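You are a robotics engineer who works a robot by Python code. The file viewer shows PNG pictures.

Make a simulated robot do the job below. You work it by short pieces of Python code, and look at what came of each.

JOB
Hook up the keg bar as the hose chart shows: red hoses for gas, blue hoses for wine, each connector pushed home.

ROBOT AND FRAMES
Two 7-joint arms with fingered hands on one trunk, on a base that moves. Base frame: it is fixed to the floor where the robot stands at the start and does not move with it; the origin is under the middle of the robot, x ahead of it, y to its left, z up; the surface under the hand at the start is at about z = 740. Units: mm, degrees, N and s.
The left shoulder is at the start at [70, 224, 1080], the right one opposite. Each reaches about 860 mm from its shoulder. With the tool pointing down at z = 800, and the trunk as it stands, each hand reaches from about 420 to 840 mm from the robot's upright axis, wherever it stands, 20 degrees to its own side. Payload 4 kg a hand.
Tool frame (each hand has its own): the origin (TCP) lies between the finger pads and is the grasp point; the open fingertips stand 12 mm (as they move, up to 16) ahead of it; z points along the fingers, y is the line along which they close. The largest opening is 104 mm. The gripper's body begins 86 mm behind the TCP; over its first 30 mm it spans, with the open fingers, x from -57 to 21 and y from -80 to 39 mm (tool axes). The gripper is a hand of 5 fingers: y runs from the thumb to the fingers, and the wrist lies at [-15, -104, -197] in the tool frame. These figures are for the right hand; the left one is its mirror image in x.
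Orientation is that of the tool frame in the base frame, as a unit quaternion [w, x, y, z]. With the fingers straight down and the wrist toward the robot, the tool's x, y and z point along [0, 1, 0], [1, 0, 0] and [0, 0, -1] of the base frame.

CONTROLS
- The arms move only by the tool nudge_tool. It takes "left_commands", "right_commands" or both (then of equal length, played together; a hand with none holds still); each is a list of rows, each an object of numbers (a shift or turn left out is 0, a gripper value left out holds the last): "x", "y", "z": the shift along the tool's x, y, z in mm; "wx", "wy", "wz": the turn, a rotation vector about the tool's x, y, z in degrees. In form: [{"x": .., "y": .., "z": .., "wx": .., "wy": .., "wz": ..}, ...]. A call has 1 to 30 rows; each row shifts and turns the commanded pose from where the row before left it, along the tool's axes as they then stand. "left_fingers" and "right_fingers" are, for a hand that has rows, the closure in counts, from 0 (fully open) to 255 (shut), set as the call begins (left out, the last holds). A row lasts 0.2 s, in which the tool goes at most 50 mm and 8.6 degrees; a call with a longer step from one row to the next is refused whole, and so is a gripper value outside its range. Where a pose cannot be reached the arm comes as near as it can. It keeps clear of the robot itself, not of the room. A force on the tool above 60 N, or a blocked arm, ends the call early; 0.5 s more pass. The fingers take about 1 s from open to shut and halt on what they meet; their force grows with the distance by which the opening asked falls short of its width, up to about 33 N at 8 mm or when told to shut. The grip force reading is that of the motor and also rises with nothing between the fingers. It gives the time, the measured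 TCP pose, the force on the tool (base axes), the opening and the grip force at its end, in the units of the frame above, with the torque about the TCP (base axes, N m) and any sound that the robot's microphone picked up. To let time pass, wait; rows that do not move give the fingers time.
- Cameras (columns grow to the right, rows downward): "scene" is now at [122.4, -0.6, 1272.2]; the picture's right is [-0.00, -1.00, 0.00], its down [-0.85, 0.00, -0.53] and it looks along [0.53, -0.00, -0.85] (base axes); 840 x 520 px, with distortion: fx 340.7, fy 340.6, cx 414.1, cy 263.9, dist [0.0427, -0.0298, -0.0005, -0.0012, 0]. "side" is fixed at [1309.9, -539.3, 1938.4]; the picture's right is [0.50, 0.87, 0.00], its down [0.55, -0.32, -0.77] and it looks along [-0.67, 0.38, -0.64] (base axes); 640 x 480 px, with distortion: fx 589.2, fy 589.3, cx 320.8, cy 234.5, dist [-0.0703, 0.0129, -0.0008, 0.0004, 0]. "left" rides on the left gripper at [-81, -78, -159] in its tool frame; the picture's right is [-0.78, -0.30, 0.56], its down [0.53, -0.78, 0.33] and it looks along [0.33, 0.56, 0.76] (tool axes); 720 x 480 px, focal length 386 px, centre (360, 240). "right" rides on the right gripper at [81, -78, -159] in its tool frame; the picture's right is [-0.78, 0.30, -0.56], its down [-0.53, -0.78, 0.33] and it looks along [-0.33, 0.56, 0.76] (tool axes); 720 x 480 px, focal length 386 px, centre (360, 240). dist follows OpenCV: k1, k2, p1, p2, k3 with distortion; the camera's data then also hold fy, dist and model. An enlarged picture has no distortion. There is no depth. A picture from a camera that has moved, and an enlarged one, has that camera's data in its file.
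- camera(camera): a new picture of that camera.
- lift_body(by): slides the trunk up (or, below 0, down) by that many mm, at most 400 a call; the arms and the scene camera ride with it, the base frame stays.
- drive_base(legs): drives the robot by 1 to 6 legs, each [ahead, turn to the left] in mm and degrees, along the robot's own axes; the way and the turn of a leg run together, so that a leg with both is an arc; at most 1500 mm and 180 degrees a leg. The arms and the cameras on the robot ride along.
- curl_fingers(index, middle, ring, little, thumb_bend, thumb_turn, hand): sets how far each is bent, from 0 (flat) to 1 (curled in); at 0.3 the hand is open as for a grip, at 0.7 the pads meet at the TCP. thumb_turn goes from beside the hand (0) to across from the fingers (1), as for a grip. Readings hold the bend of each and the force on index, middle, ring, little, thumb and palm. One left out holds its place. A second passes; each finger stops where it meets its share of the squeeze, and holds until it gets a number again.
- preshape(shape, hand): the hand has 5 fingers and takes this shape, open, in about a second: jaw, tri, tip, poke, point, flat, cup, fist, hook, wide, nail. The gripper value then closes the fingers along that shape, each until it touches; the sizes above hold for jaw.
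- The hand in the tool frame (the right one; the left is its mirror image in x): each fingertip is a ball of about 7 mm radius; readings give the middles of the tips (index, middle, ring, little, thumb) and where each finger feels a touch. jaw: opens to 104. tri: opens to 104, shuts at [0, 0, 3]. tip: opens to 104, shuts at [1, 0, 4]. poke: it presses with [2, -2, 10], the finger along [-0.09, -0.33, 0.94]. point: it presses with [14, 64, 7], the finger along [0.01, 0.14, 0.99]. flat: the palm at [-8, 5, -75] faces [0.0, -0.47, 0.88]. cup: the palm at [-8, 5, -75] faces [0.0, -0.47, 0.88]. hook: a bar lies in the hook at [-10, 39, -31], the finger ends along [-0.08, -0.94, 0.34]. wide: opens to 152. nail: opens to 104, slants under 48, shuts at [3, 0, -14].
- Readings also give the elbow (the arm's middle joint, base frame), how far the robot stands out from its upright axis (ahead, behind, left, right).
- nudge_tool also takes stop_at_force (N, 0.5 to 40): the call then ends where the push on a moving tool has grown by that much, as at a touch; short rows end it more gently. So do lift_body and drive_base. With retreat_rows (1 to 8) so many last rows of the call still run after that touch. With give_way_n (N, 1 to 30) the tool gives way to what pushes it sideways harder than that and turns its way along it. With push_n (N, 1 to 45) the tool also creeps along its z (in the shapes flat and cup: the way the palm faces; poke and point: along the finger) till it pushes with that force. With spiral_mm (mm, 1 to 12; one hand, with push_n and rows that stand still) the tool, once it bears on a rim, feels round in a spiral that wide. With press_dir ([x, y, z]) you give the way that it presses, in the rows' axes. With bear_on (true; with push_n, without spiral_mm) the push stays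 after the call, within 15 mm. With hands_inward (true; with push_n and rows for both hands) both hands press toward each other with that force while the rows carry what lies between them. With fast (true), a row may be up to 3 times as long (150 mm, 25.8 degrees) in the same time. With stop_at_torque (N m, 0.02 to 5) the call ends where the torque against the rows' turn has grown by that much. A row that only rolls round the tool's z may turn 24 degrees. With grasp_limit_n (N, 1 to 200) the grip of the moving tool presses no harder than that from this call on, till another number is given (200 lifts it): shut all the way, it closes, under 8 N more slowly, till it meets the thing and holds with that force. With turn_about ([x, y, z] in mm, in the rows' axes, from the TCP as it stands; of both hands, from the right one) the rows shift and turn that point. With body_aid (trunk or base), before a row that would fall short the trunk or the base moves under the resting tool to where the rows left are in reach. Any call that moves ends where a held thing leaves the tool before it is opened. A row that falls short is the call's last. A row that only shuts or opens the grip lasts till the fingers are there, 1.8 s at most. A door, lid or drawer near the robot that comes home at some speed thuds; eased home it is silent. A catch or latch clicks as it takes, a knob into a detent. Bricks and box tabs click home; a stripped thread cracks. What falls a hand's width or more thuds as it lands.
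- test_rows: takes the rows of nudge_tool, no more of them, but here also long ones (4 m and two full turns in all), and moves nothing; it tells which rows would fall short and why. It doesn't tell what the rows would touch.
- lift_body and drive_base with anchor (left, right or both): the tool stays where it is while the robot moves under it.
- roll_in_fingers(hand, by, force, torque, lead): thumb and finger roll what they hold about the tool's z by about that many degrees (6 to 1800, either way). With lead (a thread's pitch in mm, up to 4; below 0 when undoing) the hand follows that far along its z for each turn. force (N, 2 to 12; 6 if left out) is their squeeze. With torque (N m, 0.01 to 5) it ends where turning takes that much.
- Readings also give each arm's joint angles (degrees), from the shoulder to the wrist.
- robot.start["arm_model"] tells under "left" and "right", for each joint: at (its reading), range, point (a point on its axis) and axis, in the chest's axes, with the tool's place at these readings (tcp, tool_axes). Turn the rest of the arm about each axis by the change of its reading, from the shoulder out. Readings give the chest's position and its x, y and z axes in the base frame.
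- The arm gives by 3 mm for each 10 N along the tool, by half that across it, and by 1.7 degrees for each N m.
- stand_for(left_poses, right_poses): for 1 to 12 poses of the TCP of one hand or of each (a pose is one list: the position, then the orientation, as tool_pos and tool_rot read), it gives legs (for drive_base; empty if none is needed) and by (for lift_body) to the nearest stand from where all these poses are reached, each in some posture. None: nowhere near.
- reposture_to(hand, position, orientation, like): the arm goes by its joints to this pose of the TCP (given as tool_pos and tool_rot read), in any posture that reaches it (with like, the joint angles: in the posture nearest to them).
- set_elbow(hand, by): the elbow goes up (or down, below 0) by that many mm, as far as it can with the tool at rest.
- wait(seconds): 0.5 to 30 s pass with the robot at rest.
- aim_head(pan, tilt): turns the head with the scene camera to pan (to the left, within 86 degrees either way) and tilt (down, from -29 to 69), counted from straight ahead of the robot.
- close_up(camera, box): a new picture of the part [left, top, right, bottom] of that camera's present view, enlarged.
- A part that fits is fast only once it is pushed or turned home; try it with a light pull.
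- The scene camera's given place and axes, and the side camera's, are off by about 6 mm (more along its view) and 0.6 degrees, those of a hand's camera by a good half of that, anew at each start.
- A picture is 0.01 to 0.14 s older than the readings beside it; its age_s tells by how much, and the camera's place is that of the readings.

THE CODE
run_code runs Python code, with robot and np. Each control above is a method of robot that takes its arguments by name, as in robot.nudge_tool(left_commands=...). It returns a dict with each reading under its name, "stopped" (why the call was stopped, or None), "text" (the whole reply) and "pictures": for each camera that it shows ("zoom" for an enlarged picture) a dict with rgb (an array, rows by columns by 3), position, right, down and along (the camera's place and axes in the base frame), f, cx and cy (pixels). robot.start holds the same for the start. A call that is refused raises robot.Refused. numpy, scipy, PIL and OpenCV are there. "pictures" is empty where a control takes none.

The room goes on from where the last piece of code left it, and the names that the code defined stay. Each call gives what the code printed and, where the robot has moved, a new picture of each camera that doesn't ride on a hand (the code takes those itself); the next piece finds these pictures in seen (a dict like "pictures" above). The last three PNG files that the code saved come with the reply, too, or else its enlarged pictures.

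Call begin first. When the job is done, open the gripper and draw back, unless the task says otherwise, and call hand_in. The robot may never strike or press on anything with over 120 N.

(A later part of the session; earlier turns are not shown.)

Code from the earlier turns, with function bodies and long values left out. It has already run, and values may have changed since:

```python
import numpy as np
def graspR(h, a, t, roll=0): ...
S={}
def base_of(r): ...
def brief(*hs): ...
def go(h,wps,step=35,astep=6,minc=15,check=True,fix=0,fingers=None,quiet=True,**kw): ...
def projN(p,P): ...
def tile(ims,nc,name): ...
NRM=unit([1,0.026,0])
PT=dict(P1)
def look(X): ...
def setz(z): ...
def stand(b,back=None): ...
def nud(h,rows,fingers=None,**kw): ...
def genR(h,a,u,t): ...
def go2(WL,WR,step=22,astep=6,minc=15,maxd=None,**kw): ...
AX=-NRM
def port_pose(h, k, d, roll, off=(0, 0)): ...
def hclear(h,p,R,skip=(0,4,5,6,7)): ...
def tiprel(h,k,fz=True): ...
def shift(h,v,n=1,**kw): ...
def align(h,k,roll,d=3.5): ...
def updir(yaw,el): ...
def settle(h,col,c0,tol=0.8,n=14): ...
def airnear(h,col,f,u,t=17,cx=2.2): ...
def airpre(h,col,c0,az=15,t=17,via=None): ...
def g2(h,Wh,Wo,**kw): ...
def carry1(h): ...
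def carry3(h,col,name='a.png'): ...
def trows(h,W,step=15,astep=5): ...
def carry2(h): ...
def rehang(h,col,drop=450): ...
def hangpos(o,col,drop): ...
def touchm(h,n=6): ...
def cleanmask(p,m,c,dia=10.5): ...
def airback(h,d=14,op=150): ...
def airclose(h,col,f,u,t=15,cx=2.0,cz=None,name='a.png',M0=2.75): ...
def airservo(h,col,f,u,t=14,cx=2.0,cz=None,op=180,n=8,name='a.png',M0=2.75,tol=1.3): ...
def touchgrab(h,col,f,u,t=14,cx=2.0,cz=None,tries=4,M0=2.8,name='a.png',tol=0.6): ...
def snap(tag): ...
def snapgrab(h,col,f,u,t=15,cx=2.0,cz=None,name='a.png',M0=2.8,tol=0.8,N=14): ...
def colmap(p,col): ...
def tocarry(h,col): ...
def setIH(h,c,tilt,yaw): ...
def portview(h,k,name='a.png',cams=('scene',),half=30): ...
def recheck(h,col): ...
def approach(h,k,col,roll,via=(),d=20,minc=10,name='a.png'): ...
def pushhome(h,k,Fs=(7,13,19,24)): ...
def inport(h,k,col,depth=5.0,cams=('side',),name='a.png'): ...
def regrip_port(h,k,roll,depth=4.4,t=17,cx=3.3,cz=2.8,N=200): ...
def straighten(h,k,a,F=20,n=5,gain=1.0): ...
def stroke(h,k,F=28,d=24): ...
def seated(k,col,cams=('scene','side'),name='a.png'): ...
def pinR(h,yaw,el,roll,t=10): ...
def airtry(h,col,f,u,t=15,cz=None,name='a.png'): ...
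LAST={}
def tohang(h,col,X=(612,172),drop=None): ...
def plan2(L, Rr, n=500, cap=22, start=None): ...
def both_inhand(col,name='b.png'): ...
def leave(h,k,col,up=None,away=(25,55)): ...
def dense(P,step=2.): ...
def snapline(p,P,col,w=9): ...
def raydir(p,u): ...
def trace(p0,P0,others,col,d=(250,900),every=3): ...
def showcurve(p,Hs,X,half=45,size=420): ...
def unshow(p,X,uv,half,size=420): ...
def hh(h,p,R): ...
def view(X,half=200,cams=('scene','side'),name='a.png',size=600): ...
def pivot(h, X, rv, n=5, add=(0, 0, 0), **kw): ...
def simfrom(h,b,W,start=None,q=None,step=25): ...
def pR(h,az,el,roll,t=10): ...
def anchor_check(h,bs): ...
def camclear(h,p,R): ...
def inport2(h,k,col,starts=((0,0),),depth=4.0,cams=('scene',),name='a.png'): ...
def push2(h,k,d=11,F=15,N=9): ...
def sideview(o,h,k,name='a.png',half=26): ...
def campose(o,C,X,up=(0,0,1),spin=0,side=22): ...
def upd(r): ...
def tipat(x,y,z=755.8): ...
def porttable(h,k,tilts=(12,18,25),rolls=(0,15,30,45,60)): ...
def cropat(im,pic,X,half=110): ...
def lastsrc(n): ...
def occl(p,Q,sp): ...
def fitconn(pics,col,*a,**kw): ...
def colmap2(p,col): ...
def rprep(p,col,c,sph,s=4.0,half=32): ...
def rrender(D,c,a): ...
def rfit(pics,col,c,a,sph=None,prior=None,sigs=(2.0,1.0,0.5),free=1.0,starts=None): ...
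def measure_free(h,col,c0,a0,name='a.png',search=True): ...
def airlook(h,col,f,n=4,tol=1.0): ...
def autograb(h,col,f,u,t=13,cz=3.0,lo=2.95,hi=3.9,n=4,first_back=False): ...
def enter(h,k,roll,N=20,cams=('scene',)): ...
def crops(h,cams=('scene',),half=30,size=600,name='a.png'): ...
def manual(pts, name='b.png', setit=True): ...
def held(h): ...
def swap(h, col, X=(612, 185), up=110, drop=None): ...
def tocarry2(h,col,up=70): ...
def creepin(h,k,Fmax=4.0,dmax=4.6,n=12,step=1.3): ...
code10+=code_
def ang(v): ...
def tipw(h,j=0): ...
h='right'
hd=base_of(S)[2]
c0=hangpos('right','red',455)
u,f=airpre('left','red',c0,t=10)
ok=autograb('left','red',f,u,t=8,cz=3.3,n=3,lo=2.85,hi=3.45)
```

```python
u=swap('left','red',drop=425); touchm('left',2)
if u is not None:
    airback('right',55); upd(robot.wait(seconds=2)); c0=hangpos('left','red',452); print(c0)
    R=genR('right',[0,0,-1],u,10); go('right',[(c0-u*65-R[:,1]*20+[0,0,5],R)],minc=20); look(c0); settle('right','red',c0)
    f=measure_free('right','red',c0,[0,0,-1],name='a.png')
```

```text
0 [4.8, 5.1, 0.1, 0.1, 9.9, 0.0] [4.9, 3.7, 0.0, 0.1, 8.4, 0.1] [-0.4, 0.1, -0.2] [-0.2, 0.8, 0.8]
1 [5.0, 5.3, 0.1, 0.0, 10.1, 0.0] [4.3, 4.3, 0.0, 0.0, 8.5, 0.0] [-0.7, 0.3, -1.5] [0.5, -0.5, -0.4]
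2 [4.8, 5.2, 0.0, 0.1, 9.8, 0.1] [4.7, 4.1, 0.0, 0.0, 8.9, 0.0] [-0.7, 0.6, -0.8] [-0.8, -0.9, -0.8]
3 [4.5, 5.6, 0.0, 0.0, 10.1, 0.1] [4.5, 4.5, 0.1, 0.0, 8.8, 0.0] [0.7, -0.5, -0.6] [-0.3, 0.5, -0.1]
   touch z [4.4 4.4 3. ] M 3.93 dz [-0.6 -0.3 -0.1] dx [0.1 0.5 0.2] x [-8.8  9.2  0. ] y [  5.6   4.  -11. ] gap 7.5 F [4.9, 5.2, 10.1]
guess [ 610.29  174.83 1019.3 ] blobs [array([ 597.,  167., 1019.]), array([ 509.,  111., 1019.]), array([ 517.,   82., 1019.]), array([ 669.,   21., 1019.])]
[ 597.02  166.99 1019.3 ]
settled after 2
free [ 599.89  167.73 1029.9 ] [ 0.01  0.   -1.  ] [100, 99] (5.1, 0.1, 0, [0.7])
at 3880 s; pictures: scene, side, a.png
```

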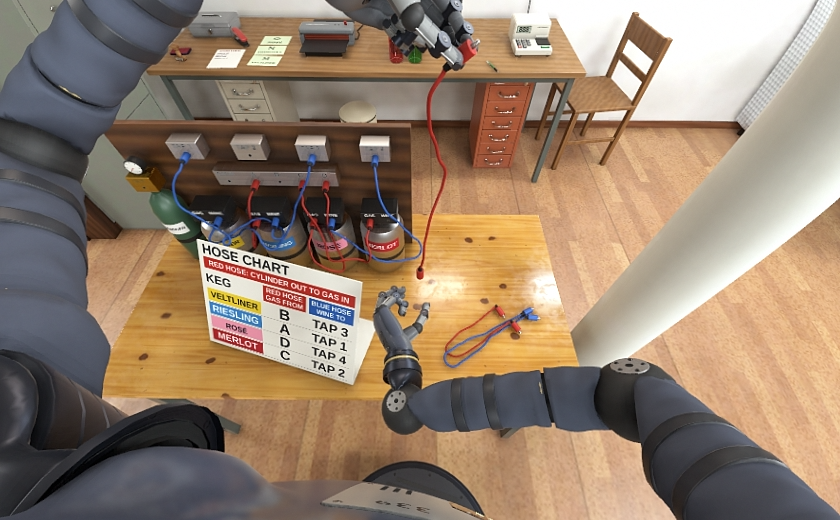

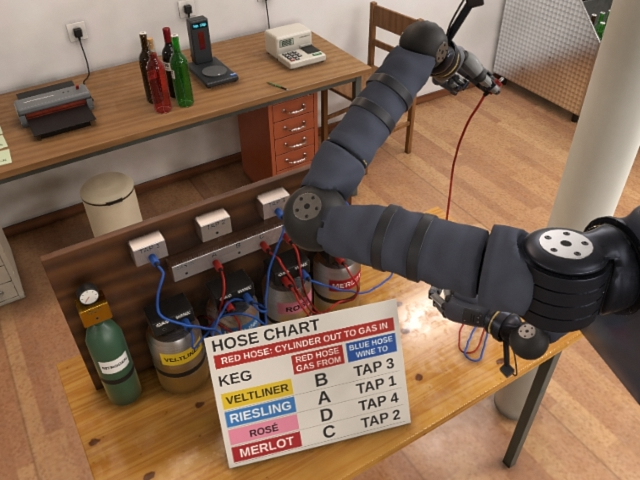

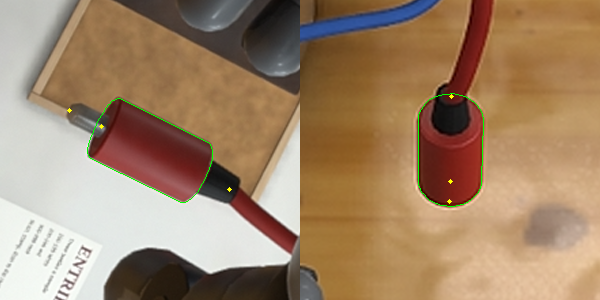

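```python
ok=autograb('right','red',f,u,t=9,cz=2.9,n=3,lo=2.8,hi=3.45); print(ok); nud('right',[{}]*2,255,grasp_limit_n=10); touchm('right',4); touchm('left',4)
```

```text
free [ 600.01  167.45 1029.74] [ 0.    0.01 -1.  ] [100, 99] (5.0, 0.1, 0, [0.2])
free [ 599.98  167.47 1029.78] [ 0.    0.01 -1.  ] [100, 99] (4.4, 0.1, 0, [0.3])
   touch z [2.8 3.1 2.9] M 2.95 dz [-1.1 -1.  -1.1] dx [ 0.8 -0.2  0. ] x [ 9.  -8.9  0. ] y [ 9.4  7.8 -6.8] gap 11.3 F [7.0, 6.6, 13.5]
   touch z [3.3 3.1 2.5] M 2.97 dz [-0.6 -1.  -1.5] dx [ 0.9 -0.3  0.2] x [ 9.1 -9.   0.2] y [ 9.1  7.9 -7.2] gap 11.3 F [6.9, 6.6, 13.4]
try 0 cz 2.9 M 2.97
True
   touch z [4.1 3.2 3. ] M 3.43 dz [ 0.1  0.4 -1. ] dx [ 0.3  0.3 -0.3] x [ 9.  -9.1 -0.3] y [ 8.1  7.6 -7.5] gap 11.0 F [4.9, 4.8, 9.8]
   touch z [3.5 4.  3.2] M 3.58 dz [-0.6  0.2  0.1] dx [ 0. -0. -0.] x [-10.2   9.   -0.8] y [  5.3   4.  -11.2] gap 8.5 F [4.9, 5.1, 9.8]
at 3900 s; pictures: scene, side, b.png, a.png
```

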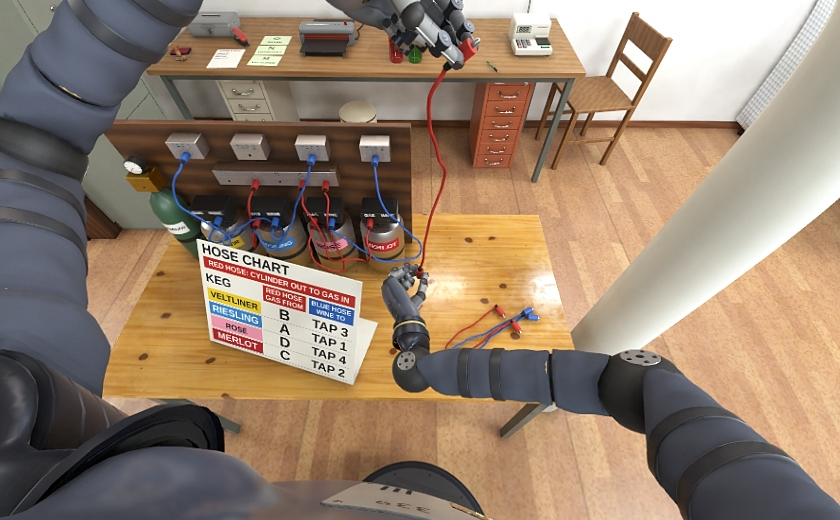

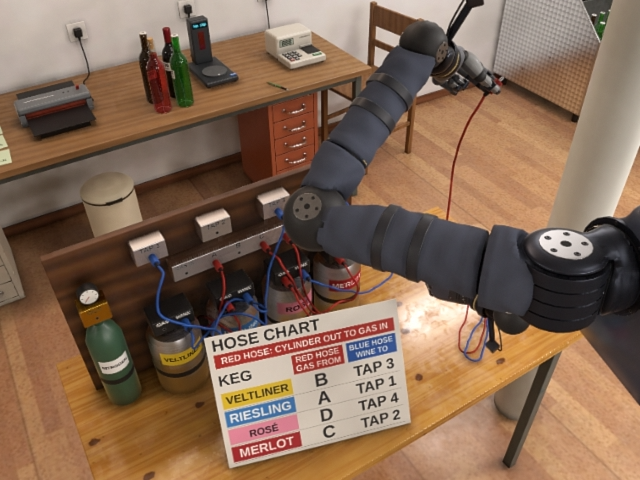

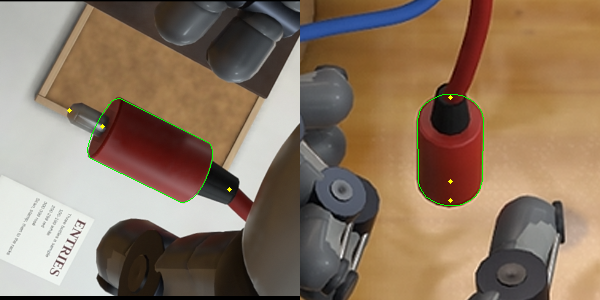

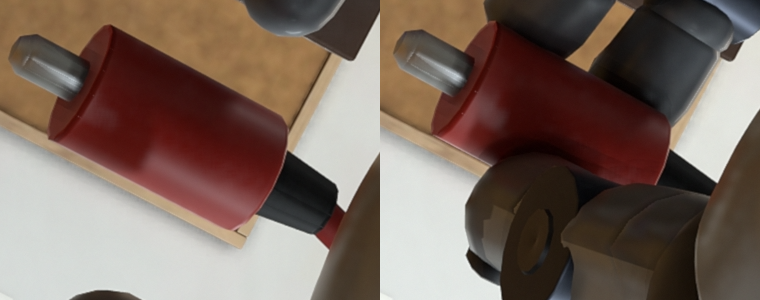

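```python
ok=tocarry2('right','red'); print(ok)
if ok:
    setIH('left',[-2,-3,3],5,0); setIH('right',[2,0.5,3],7,0)
    both_inhand('red',name='a.png')
    crops('left',name='b.png'); CL=LAST['crops']; crops('right',name='c.png'); CR=LAST['crops']
```

```text
0 [5.3, 4.0, 0.0, 0.0, 9.1, 0.0] [5.2, 5.2, 0.1, 0.1, 10.4, 0.0] [-0.4, 0.6, -0.1] [-0.4, 0.5, 0.1]
1 [4.5, 4.9, 0.0, 0.0, 9.2, 0.0] [4.7, 5.2, 0.0, 0.0, 10.0, 0.0] [0.2, 0.5, 0.1] [0.0, 0.8, -0.4]
2 [4.9, 4.5, 0.0, 0.1, 9.1, 0.0] [4.6, 5.4, 0.0, 0.0, 9.9, 0.0] [-0.7, 0.5, 0.0] [0.5, -0.5, 0.2]
True
   touch z [4.1 3.8 3. ] M 3.65 dz [ 0.  -0.6 -0.3] dx [ 0.2 -0.2  0.5] x [-8.9  8.9  0.4] y [  4.    4.2 -10.9] gap 8.7 F [4.4, 5.5, 9.8]
left c [-2.51 -3.36  3.33] tilt 1.4 yaw -1.6 tip [-24.45  -3.97   3.87] [57, 20] (0.21, 0.087, 0.41, [0.1])
   touch z [3.4 2.7 2.8] M 2.96 dz [-0.7 -1.1 -0. ] dx [ 1.2  0.9 -0.7] x [ 9.4 -7.6  0.8] y [ 8.1  8.1 -7.1] gap 10.5 F [4.6, 4.3, 9.0]
right c [1.52 0.47 4.21] tilt 0.9 yaw -2.0 tip [23.45 -0.28  4.56] [47, 23] (0.21, 0.083, 0.42, [-0.1])
at 3925 s; pictures: scene, side, a.png, b.png, c.png
```

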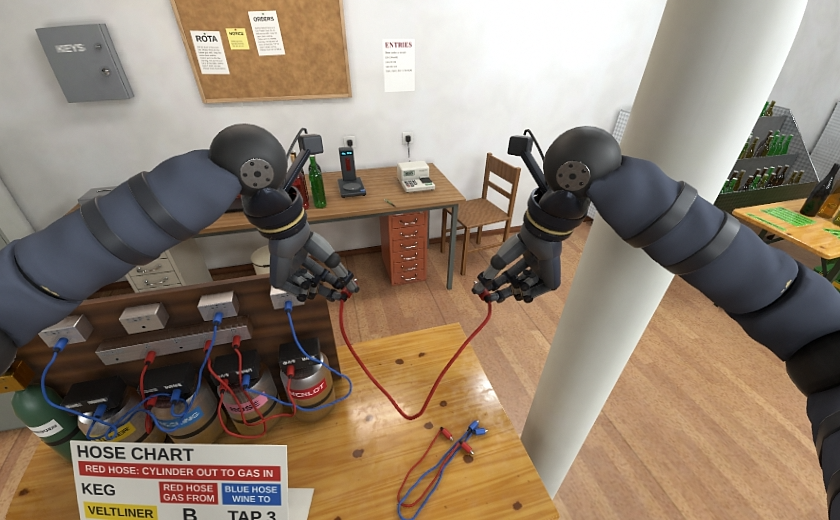

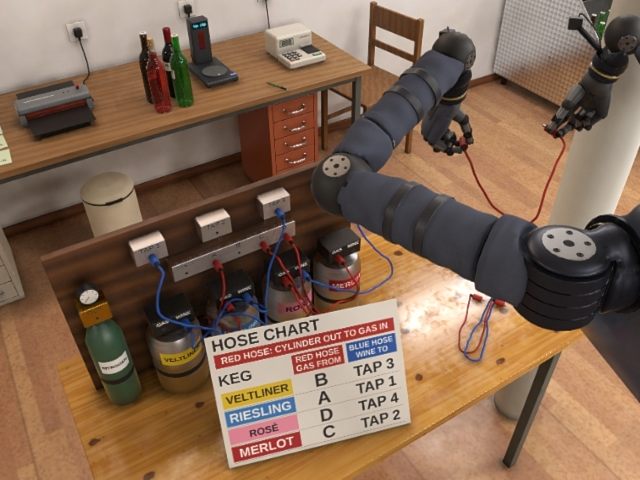

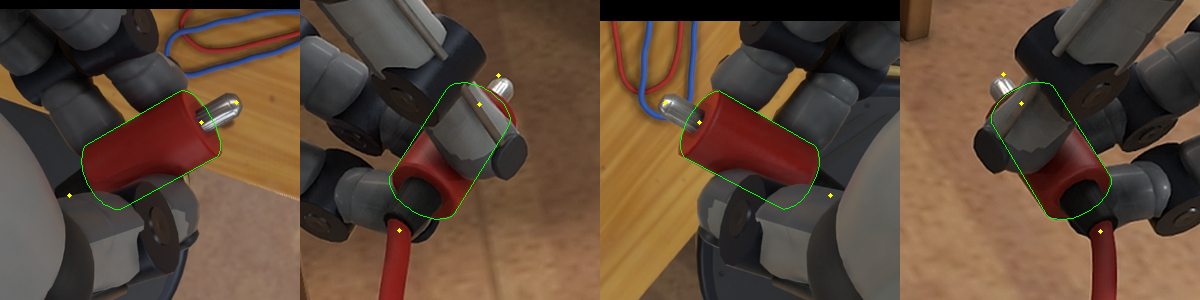

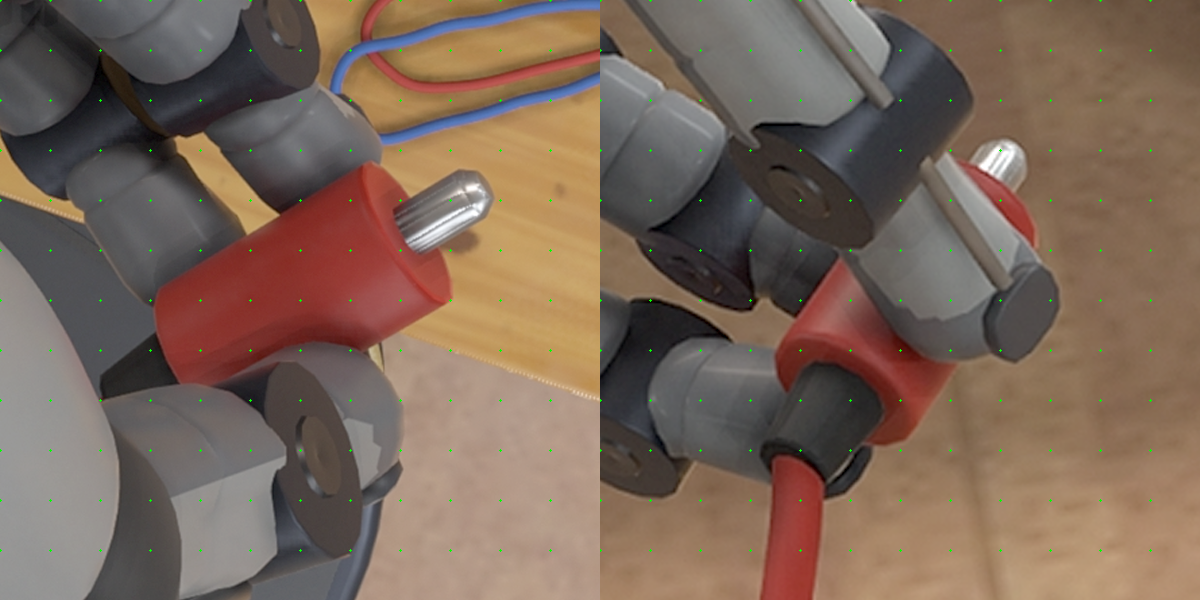

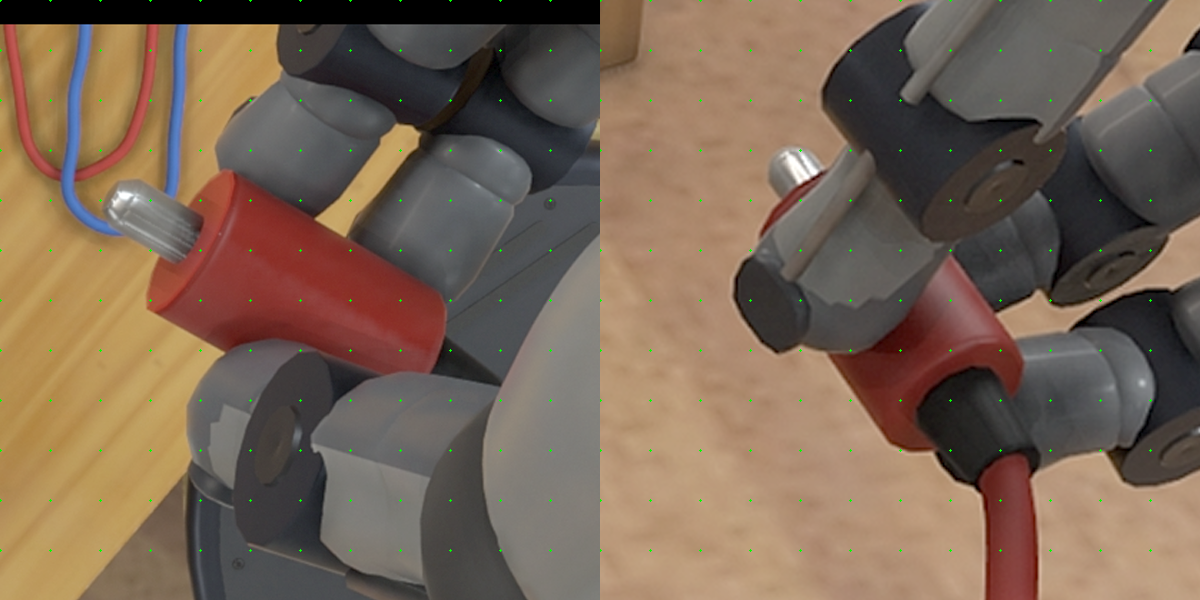

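```python
LAST['crops']=CL; manual([(0,21.95,480,192),(0,13.25,405,233),(0,-13.25,197,360),(1,21.95,1005,153),(1,-13.25,846,391)],name='a.png')
LAST['crops']=CR; manual([(0,21.95,117,201),(0,13.25,189,239),(0,-13.25,406,367),(1,21.95,790,162),(1,-13.25,955,395)],name='b.png')
for h_,k_,rr in (('left','VG',(40,42,44,46,48,50,52)),('right','B',(0,5,10,15,20,25,30))):
    for ro in rr: print(k_,ro,camclear(h_,*port_pose(h_,k_,-7,ro)),hclear(h_,*port_pose(h_,k_,-7,ro)))
```

```text
left c [-2.55 -3.4   3.61] tilt 3.8 yaw 2.1 tip [-24.44  -2.6    5.05] res px [ 4. -3.  5.  1.  1.  5. -2. -2. -7.  5.]
right c [1.12 0.06 4.91] tilt 6.0 yaw 2.5 tip [22.92  1.03  7.21] res px [-3. -4. -1.  2. -1.  4. -1. -2.  6.  4.]
VG 40 {'bar': 10, 'plugs': 43} {'bar': (10, 24), 'chart': (91, 13), 'plugs': (36, 1)}
VG 42 {'bar': 17, 'plugs': 49} {'bar': (12, 1), 'chart': (92, 13), 'plugs': (38, 1)}
VG 44 {'bar': 20, 'plugs': 54} {'bar': (12, 1), 'chart': (93, 13), 'plugs': (39, 1)}
VG 46 {'bar': 19, 'plugs': 59} {'bar': (12, 1), 'chart': (94, 13), 'plugs': (40, 1)}
VG 48 {'bar': 13, 'plugs': 65} {'bar': (13, 1), 'chart': (95, 13), 'plugs': (41, 1)}
VG 50 {'bar': 7, 'plugs': 70} {'bar': (7, 24), 'chart': (96, 13), 'plugs': (42, 1)}
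VG 52 {'bar': 1, 'plugs': 76} {'bar': (1, 24), 'chart': (97, 13), 'plugs': (43, 1)}
B 0 {'bar': 9, 'plugs': 94} {'bar': (3, 8), 'chart': (156, 13), 'plugs': (21, 1)}
B 5 {'bar': 10, 'plugs': 99} {'bar': (0, 8), 'chart': (157, 13), 'plugs': (21, 9)}
B 10 {'bar': 11, 'plugs': 104} {'bar': (-1, 8), 'chart': (157, 13), 'plugs': (16, 9)}
B 15 {'bar': 12, 'plugs': 95} {'bar': (-1, 8), 'chart': (158, 12), 'plugs': (11, 9)}
B 20 {'bar': 13, 'plugs': 85} {'bar': (-1, 8), 'chart': (157, 12), 'plugs': (6, 9)}
B 25 {'bar': 18, 'plugs': 75} {'bar': (-1, 8), 'chart': (157, 12), 'plugs': (1, 9)}
B 30 {'bar': 24, 'plugs': 64} {'bar': (-1, 8), 'chart': (156, 12), 'plugs': (-3, 9)}
at 3925 s; pictures: a.png, b.png
```

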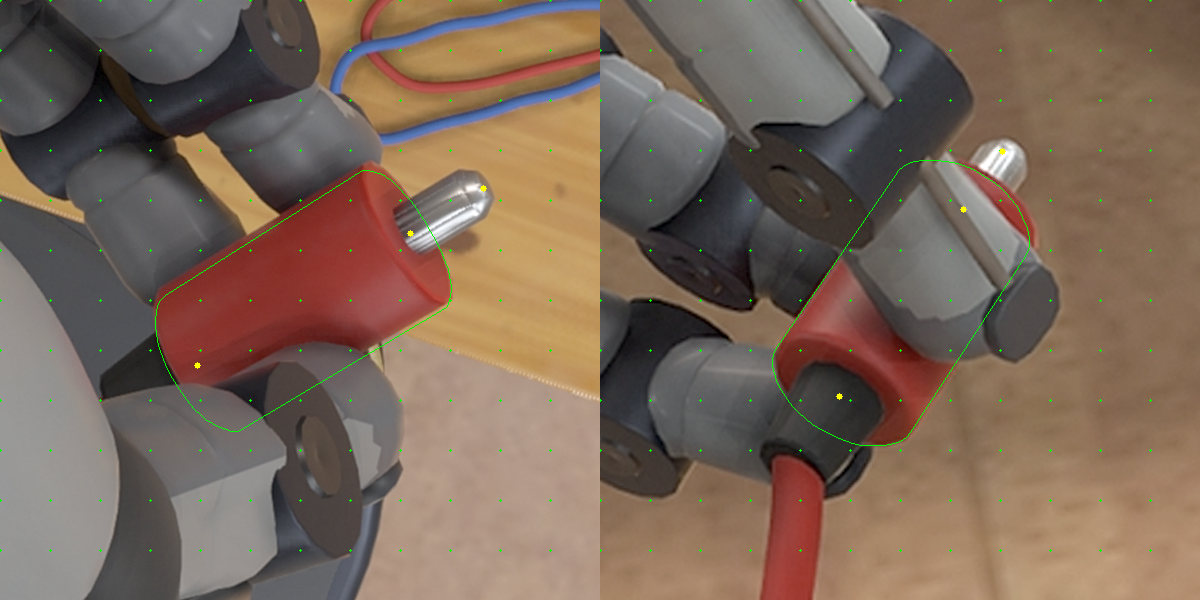

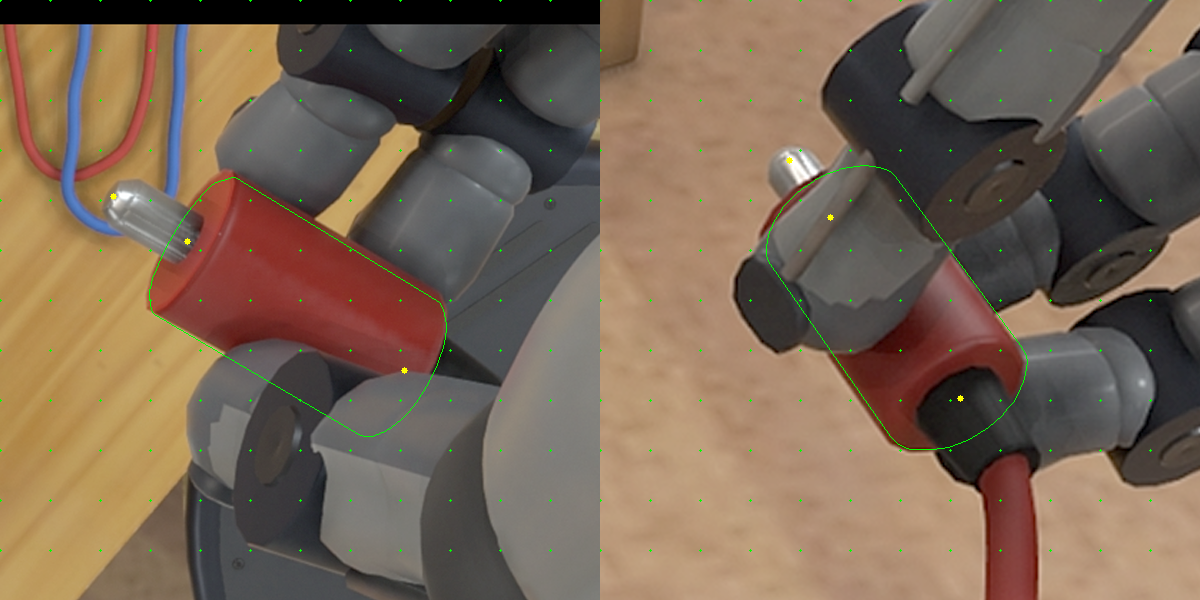

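```python
bb=plan2(('VG',45),('B',10),start=(1020,-310,180,1410),n=400)
stand(bb); touchm('left',1); touchm('right',1)
WL=[port_pose('left','VG',30,45,off=(-55,340)),port_pose('left','VG',22,45,off=(-65,200))]
WR=[port_pose('right','B',70,10,off=(-10,265)),port_pose('right','B',55,10,off=(-20,170))]
r=go2(WL,WR,step=18,astep=5,minc=8,maxd=340)
look([420,-330,1060]); touchm('left',1); touchm('right',1); view([430,-330,1060],half=200)
```

```text
stand [1026. -311.  185. 1395.] [(22, [70, 18, -97, 59, 84, -61, 129]), (35, [66, 24, -92, 72, 75, -63, 137]), (22, [84, 12, -109, 52, 74, -85, 139]), (25, [83, 18, -105, 67, 70, -90, 147])]
drive clear [(170, False), (121, True)] end 172
base [1035.1, -318.6, -175.6]
   touch z [3.9 4.1 2.2] M 3.40 dz [-1.3  0.2  0.3] dx [-0.1  0.3  0.9] x [-9.2  8.  -0.8] y [  4.9   5.1 -10.3] gap 9.2 F [5.4, 4.6, 9.8]
   touch z [3.4 3.3 3.3] M 3.33 dz [-0.7 -0.5  0.2] dx [ 1.3 -1.2 -1.1] x [ 9.5 -9.7  0.3] y [ 8.9  8.1 -7.4] gap 11.1 F [4.4, 5.0, 9.3]
   touch z [4.5 4.5 3.1] M 4.03 dz [-0.7  0.8  0.2] dx [ 0.6 -1.5  1.7] x [-8.5  8.4 -0.1] y [ 5.6  4.7 -9.3] gap 8.7 F [5.1, 4.6, 9.6]
   touch z [2.9 2.4 3.4] M 2.90 dz [-1.2 -1.4  0.3] dx [ 1.3 -0.6 -2. ] x [ 9.5 -9.1 -0.6] y [ 8.6  8.2 -5.9] gap 11.1 F [4.5, 4.8, 9.5]
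at 3943 s; pictures: scene, side, a.png
```

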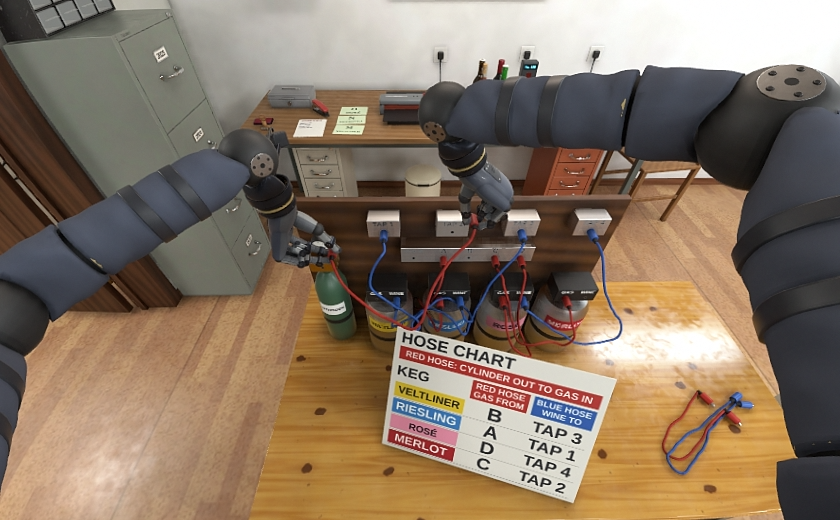

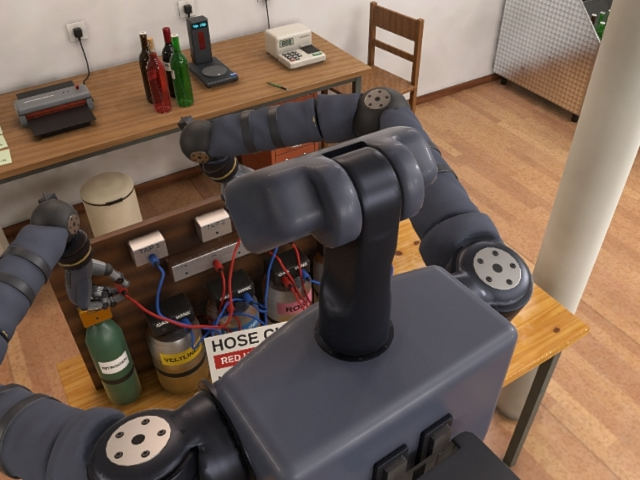

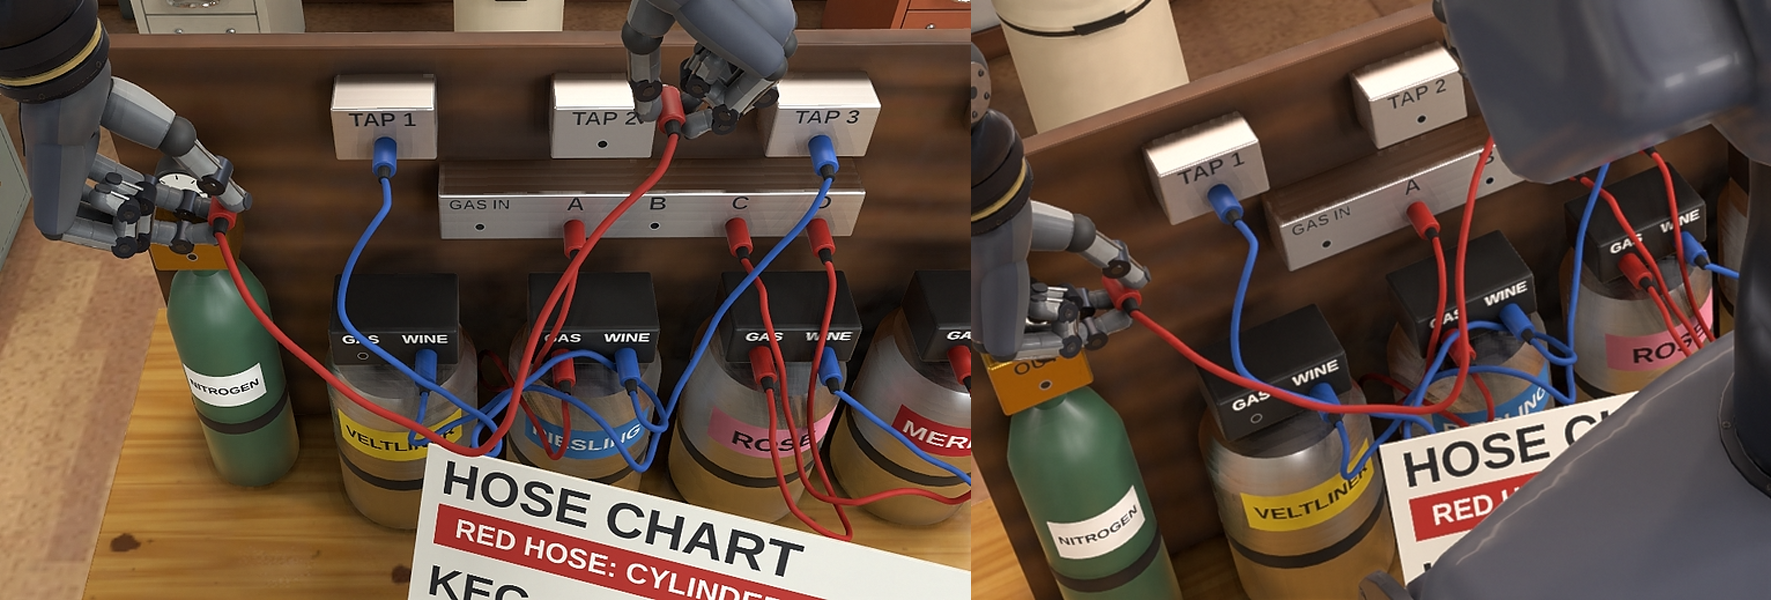

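```python
h,k,ro='left','VG',45
WL=[port_pose(h,k,16,ro,off=(-65,110)),port_pose(h,k,14,ro,off=(-55,45))]
WR=[port_pose('right','B',35,10,off=(-15,165)),port_pose('right','B',35,10,off=(-20,140))]
r=go2(WL,WR,step=14,astep=5,minc=5,maxd=350,stop_at_force=4)
r=go(h,[port_pose(h,k,13,ro,off=(-20,10)),port_pose(h,k,12,ro)],step=9,minc=4,stop_at_force=4); look(PT[k]); print(tiprel(h,k),S[h+'_force']); touchm(h,1)
crops('left',cams=('scene','side'),half=36); C=LAST['crops']
for i in range(3): print(((projN(C['pics'][i],PT[k])-C['Ms'][i][1])*C['Ms'][i][0]+300+[600*i,0]).round())
```

```text
(array([12.5 ,  0.18, -0.23]), array([ 0.13, -0.02])) [0.4, -0.7, -0.9]
   touch z [2.5 4.7 2.7] M 3.30 dz [-1.9  1.   0.8] dx [-0.4 -0.9  0.8] x [-8.9  9.   0.4] y [  4.    4.2 -10.5] gap 10.8 F [6.0, 3.9, 9.8]
[542. 151.]
[943.  78.]
[1400.  112.]
at 3955 s; pictures: scene, side, a.png
```

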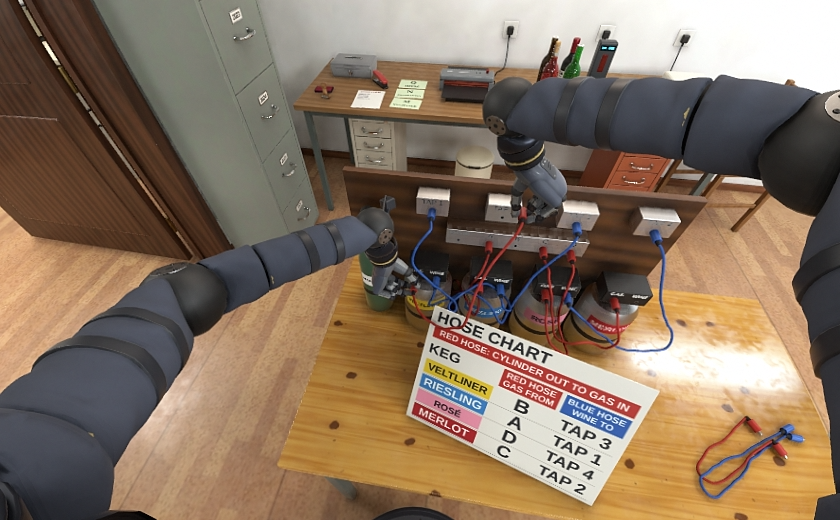

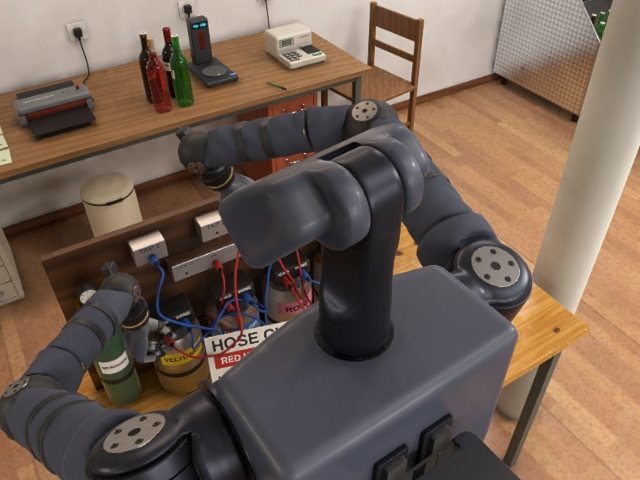

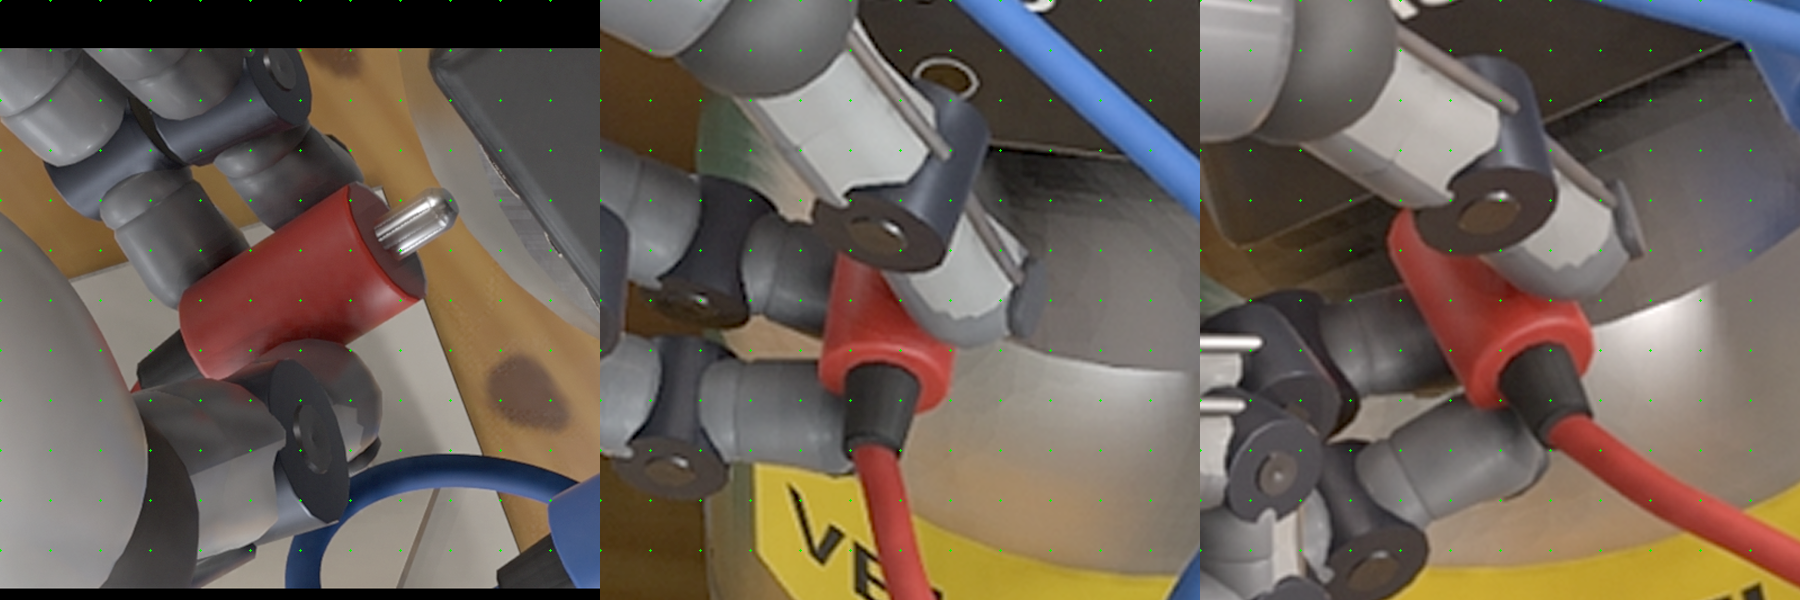

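```python
manual([(0,21.95,448,206),(0,13.25,388,242),(0,-13.25,216,353),(1,-13.25,884,380),(2,-13.25,1535,361),(2,13.25,1447,240)],name='b.png'); print(tiprel(h,k),camclear(h,*port_pose(h,k,-7,ro)))
ok=align(h,k,ro,d=3.5); nud(h,[{}]*2,255,grasp_limit_n=13); touchm(h,1)
ims=portview(h,k,name=None,cams=('scene',))
e=creepin(h,k,Fmax=3.0)
ims+=portview(h,k,name=None,cams=('scene',)); tile(ims,4,'a.png')
```

```text
left c [-2.76 -3.54  2.85] tilt 4.7 yaw 5.2 tip [-24.55  -1.57   4.63] res px [ -1.  -8.  -1.  -4.  -4.   5.  -2.   0.   1.   5.   8. -11.]
(array([12.64, -1.11, -1.11]), array([-1.39, -2.84])) {'bar': 25, 'plugs': 56}
aligned [3.11 0.1  1.54]
aligned [ 2.31 -0.64  0.2 ]
   touch z [4.2 4.5 3.3] M 4.00 dz [-0.1  0.2  0.3] dx [ 0.6  0.8 -0.2] x [-7.9  9.6  1.5] y [  3.4   3.8 -10.4] gap 8.7 F [6.8, 6.1, 12.7]
   [ 2.2 -0.6  0.3] [-0.2  0.1  0.1] [6.8, 6.1, 12.7]
   [2.1 0.7 0.2] [ 0.2 -0.6 -0.5] [7.0, 5.7, 12.5]
   [ 1.1 -0.2 -0.8] [ 0.1  0.4 -0.2] [7.2, 5.7, 12.5]
   [ 0.4 -0.3 -0.5] [ 1.2 -0.2 -0.9] [7.2, 5.6, 12.3]
   [-1.4  0.7 -0.2] [ 3.4 -1.2 -1.6] [7.9, 5.8, 11.9]
at 3962 s; pictures: scene, side, b.png, a.png
```

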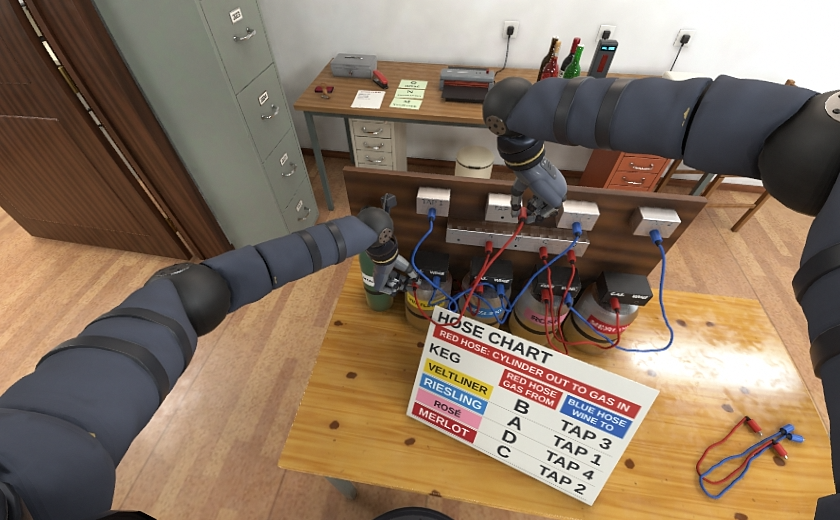

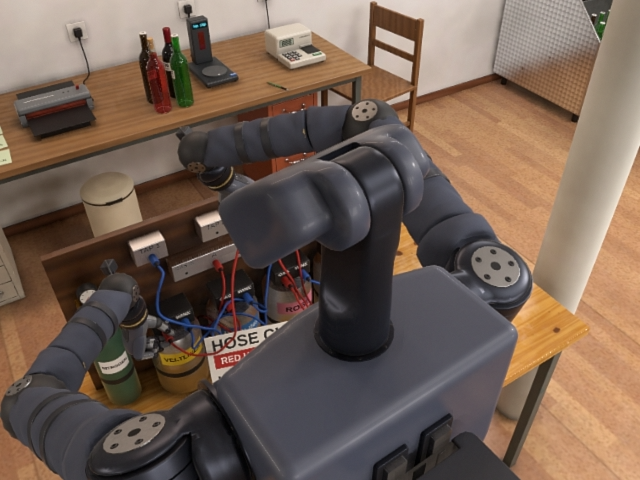

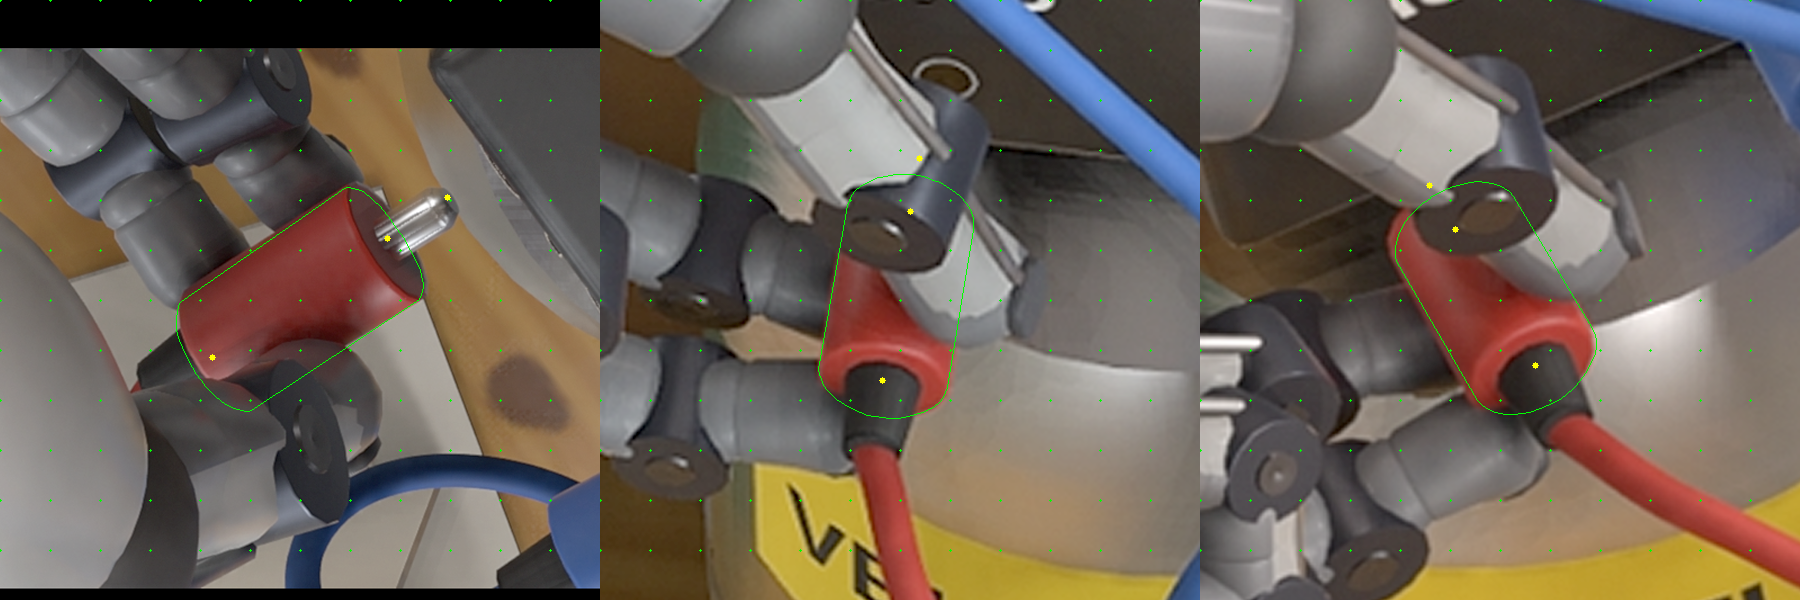

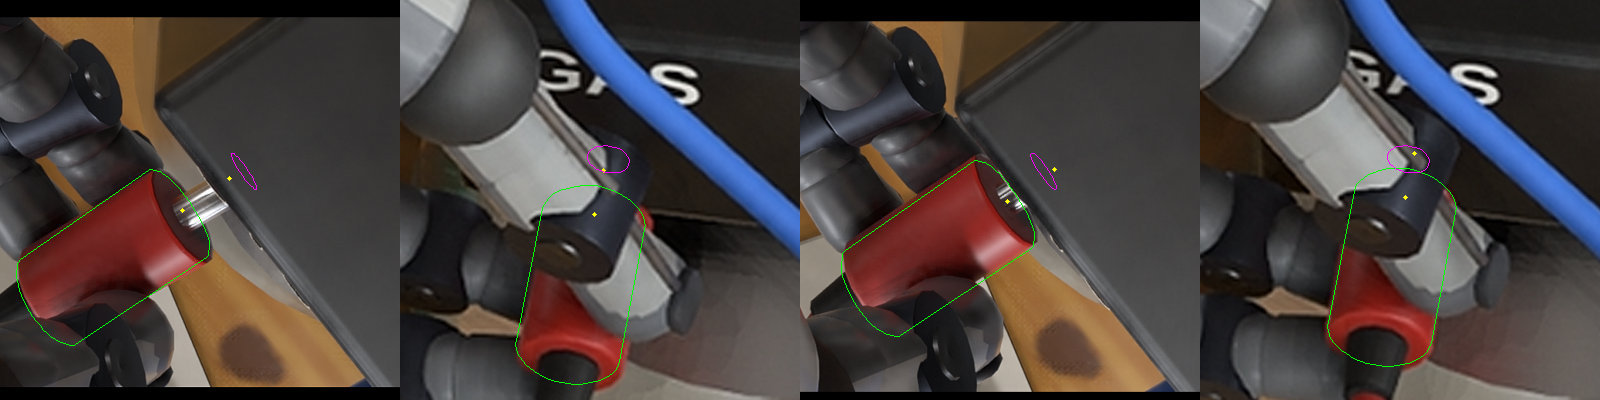

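```python
code_='''
def guide(h,k,n=7,Fmax=6.0,dmax=4.6):
    for i in range(n):
        e,a=tiprel(h,k); F=np.array(S[h+'_force']); print('  ',e.round(1),F,[S[h+'_finger forces'][j] for j in (0,1,4)])
        fa=F@NRM; lat=F-NRM*fa; ln=np.linalg.norm(lat)
        if not held(h) or e[0]<-dmax or (fa>Fmax and ln<1.6): break
        shift(h,(lat*0.45 if ln>0.9 else 0*lat)+AX*(1.2 if fa<Fmax and ln<1.6 else 0.5 if fa<Fmax-1.5 else 0)); nud(h,[{}]*3)
    return e
'''
code10+=code_; exec(code_)
e=guide(h,k); touchm(h,1); ims=portview(h,k,cams=('scene','side'),half=24)
```

```text
[-1.6  0.4 -0.6] [ 3.4 -1.2 -1.6] [7.9, 5.8, 11.9]
   [-1.9  0.5 -0.6] [ 1.6 -0.7 -1. ] [7.5, 5.8, 12.1]
   [-1.6  0.8  0.2] [ 3.2 -1.2 -0.6] [7.1, 6.2, 12.5]
   [-2.5  0.3 -0.6] [ 4.   0.5 -0.9] [6.6, 6.2, 12.9]
   [-3.1 -0.7 -1.5] [ 4.7 -0.5 -0.6] [6.6, 6.2, 13.1]
   [-4.  -0.5 -1.5] [ 6.7 -0.7  0.1] [5.8, 6.1, 12.4]
   touch z [4.3 3.6 2.2] M 3.37 dz [-0.1 -0.9 -0.5] dx [0.4 0.4 1.6] x [-7.6  8.2  1.2] y [  4.5   3.5 -11.6] gap 8.2 F [6.0, 6.2, 12.4]
at 3968 s; pictures: scene, side, a.png
```

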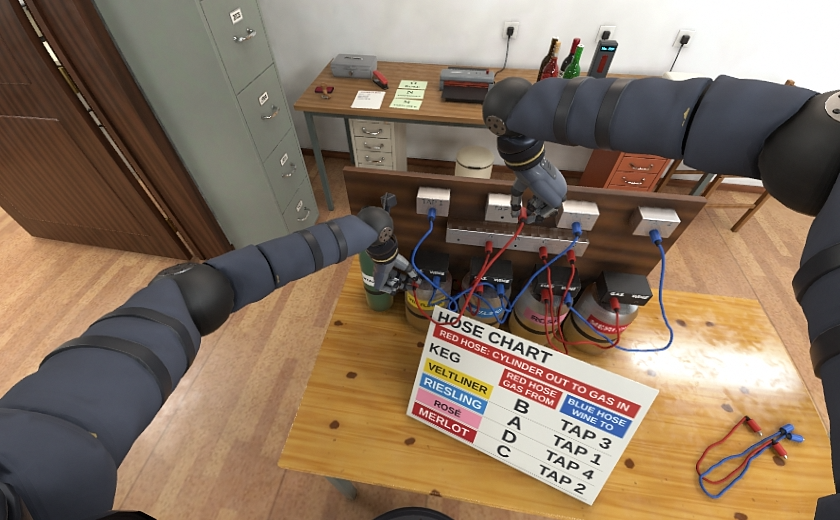

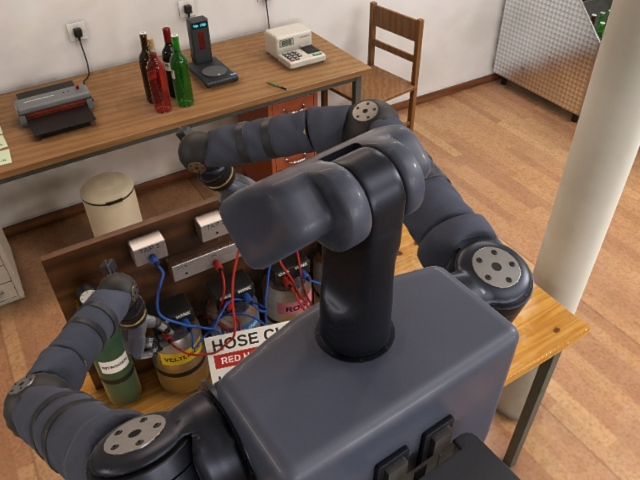

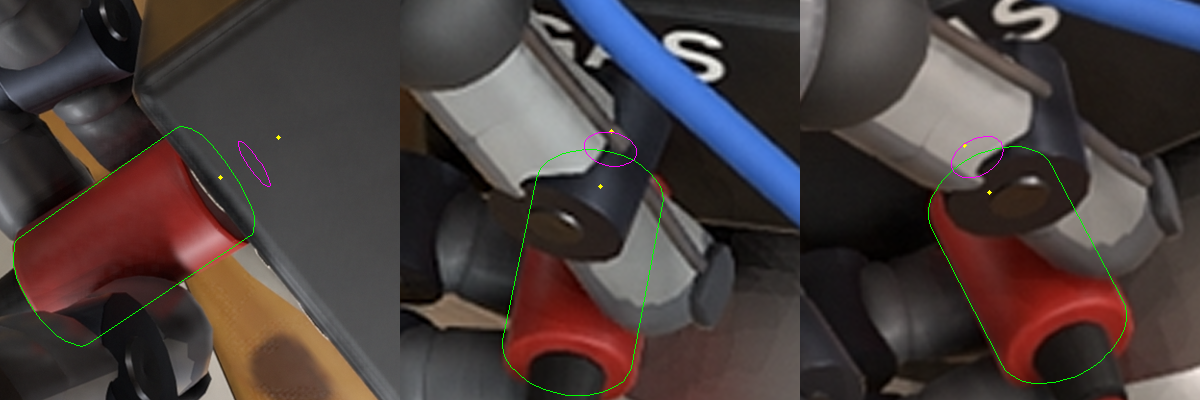

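```python
nud(h,[{}]*1,255,grasp_limit_n=20)
r=shift(h,AX*11+[0,0,1.8],n=4,stop_at_force=13); print(r.get('heard'),bool(r['stopped']),S[h+'_force'],tiprel(h,k),S[h+'_finger forces'],S[h+'_touch'])
ims=portview(h,k,cams=('scene','side'),half=24)
```

```text
None True [5.0, 0.3, -0.9] (array([-7.58, -0.59, -1.09]), array([ 0.23, -0.41])) [10.1, 9.5, 0.0, 0.0, 20.0, 0.0] [[-6.7, 3.9, 4.4], [13.2, 3.6, 3.6], None, None, [3.0, -12.0, 2.6]]
at 3971 s; pictures: scene, side, a.png
```

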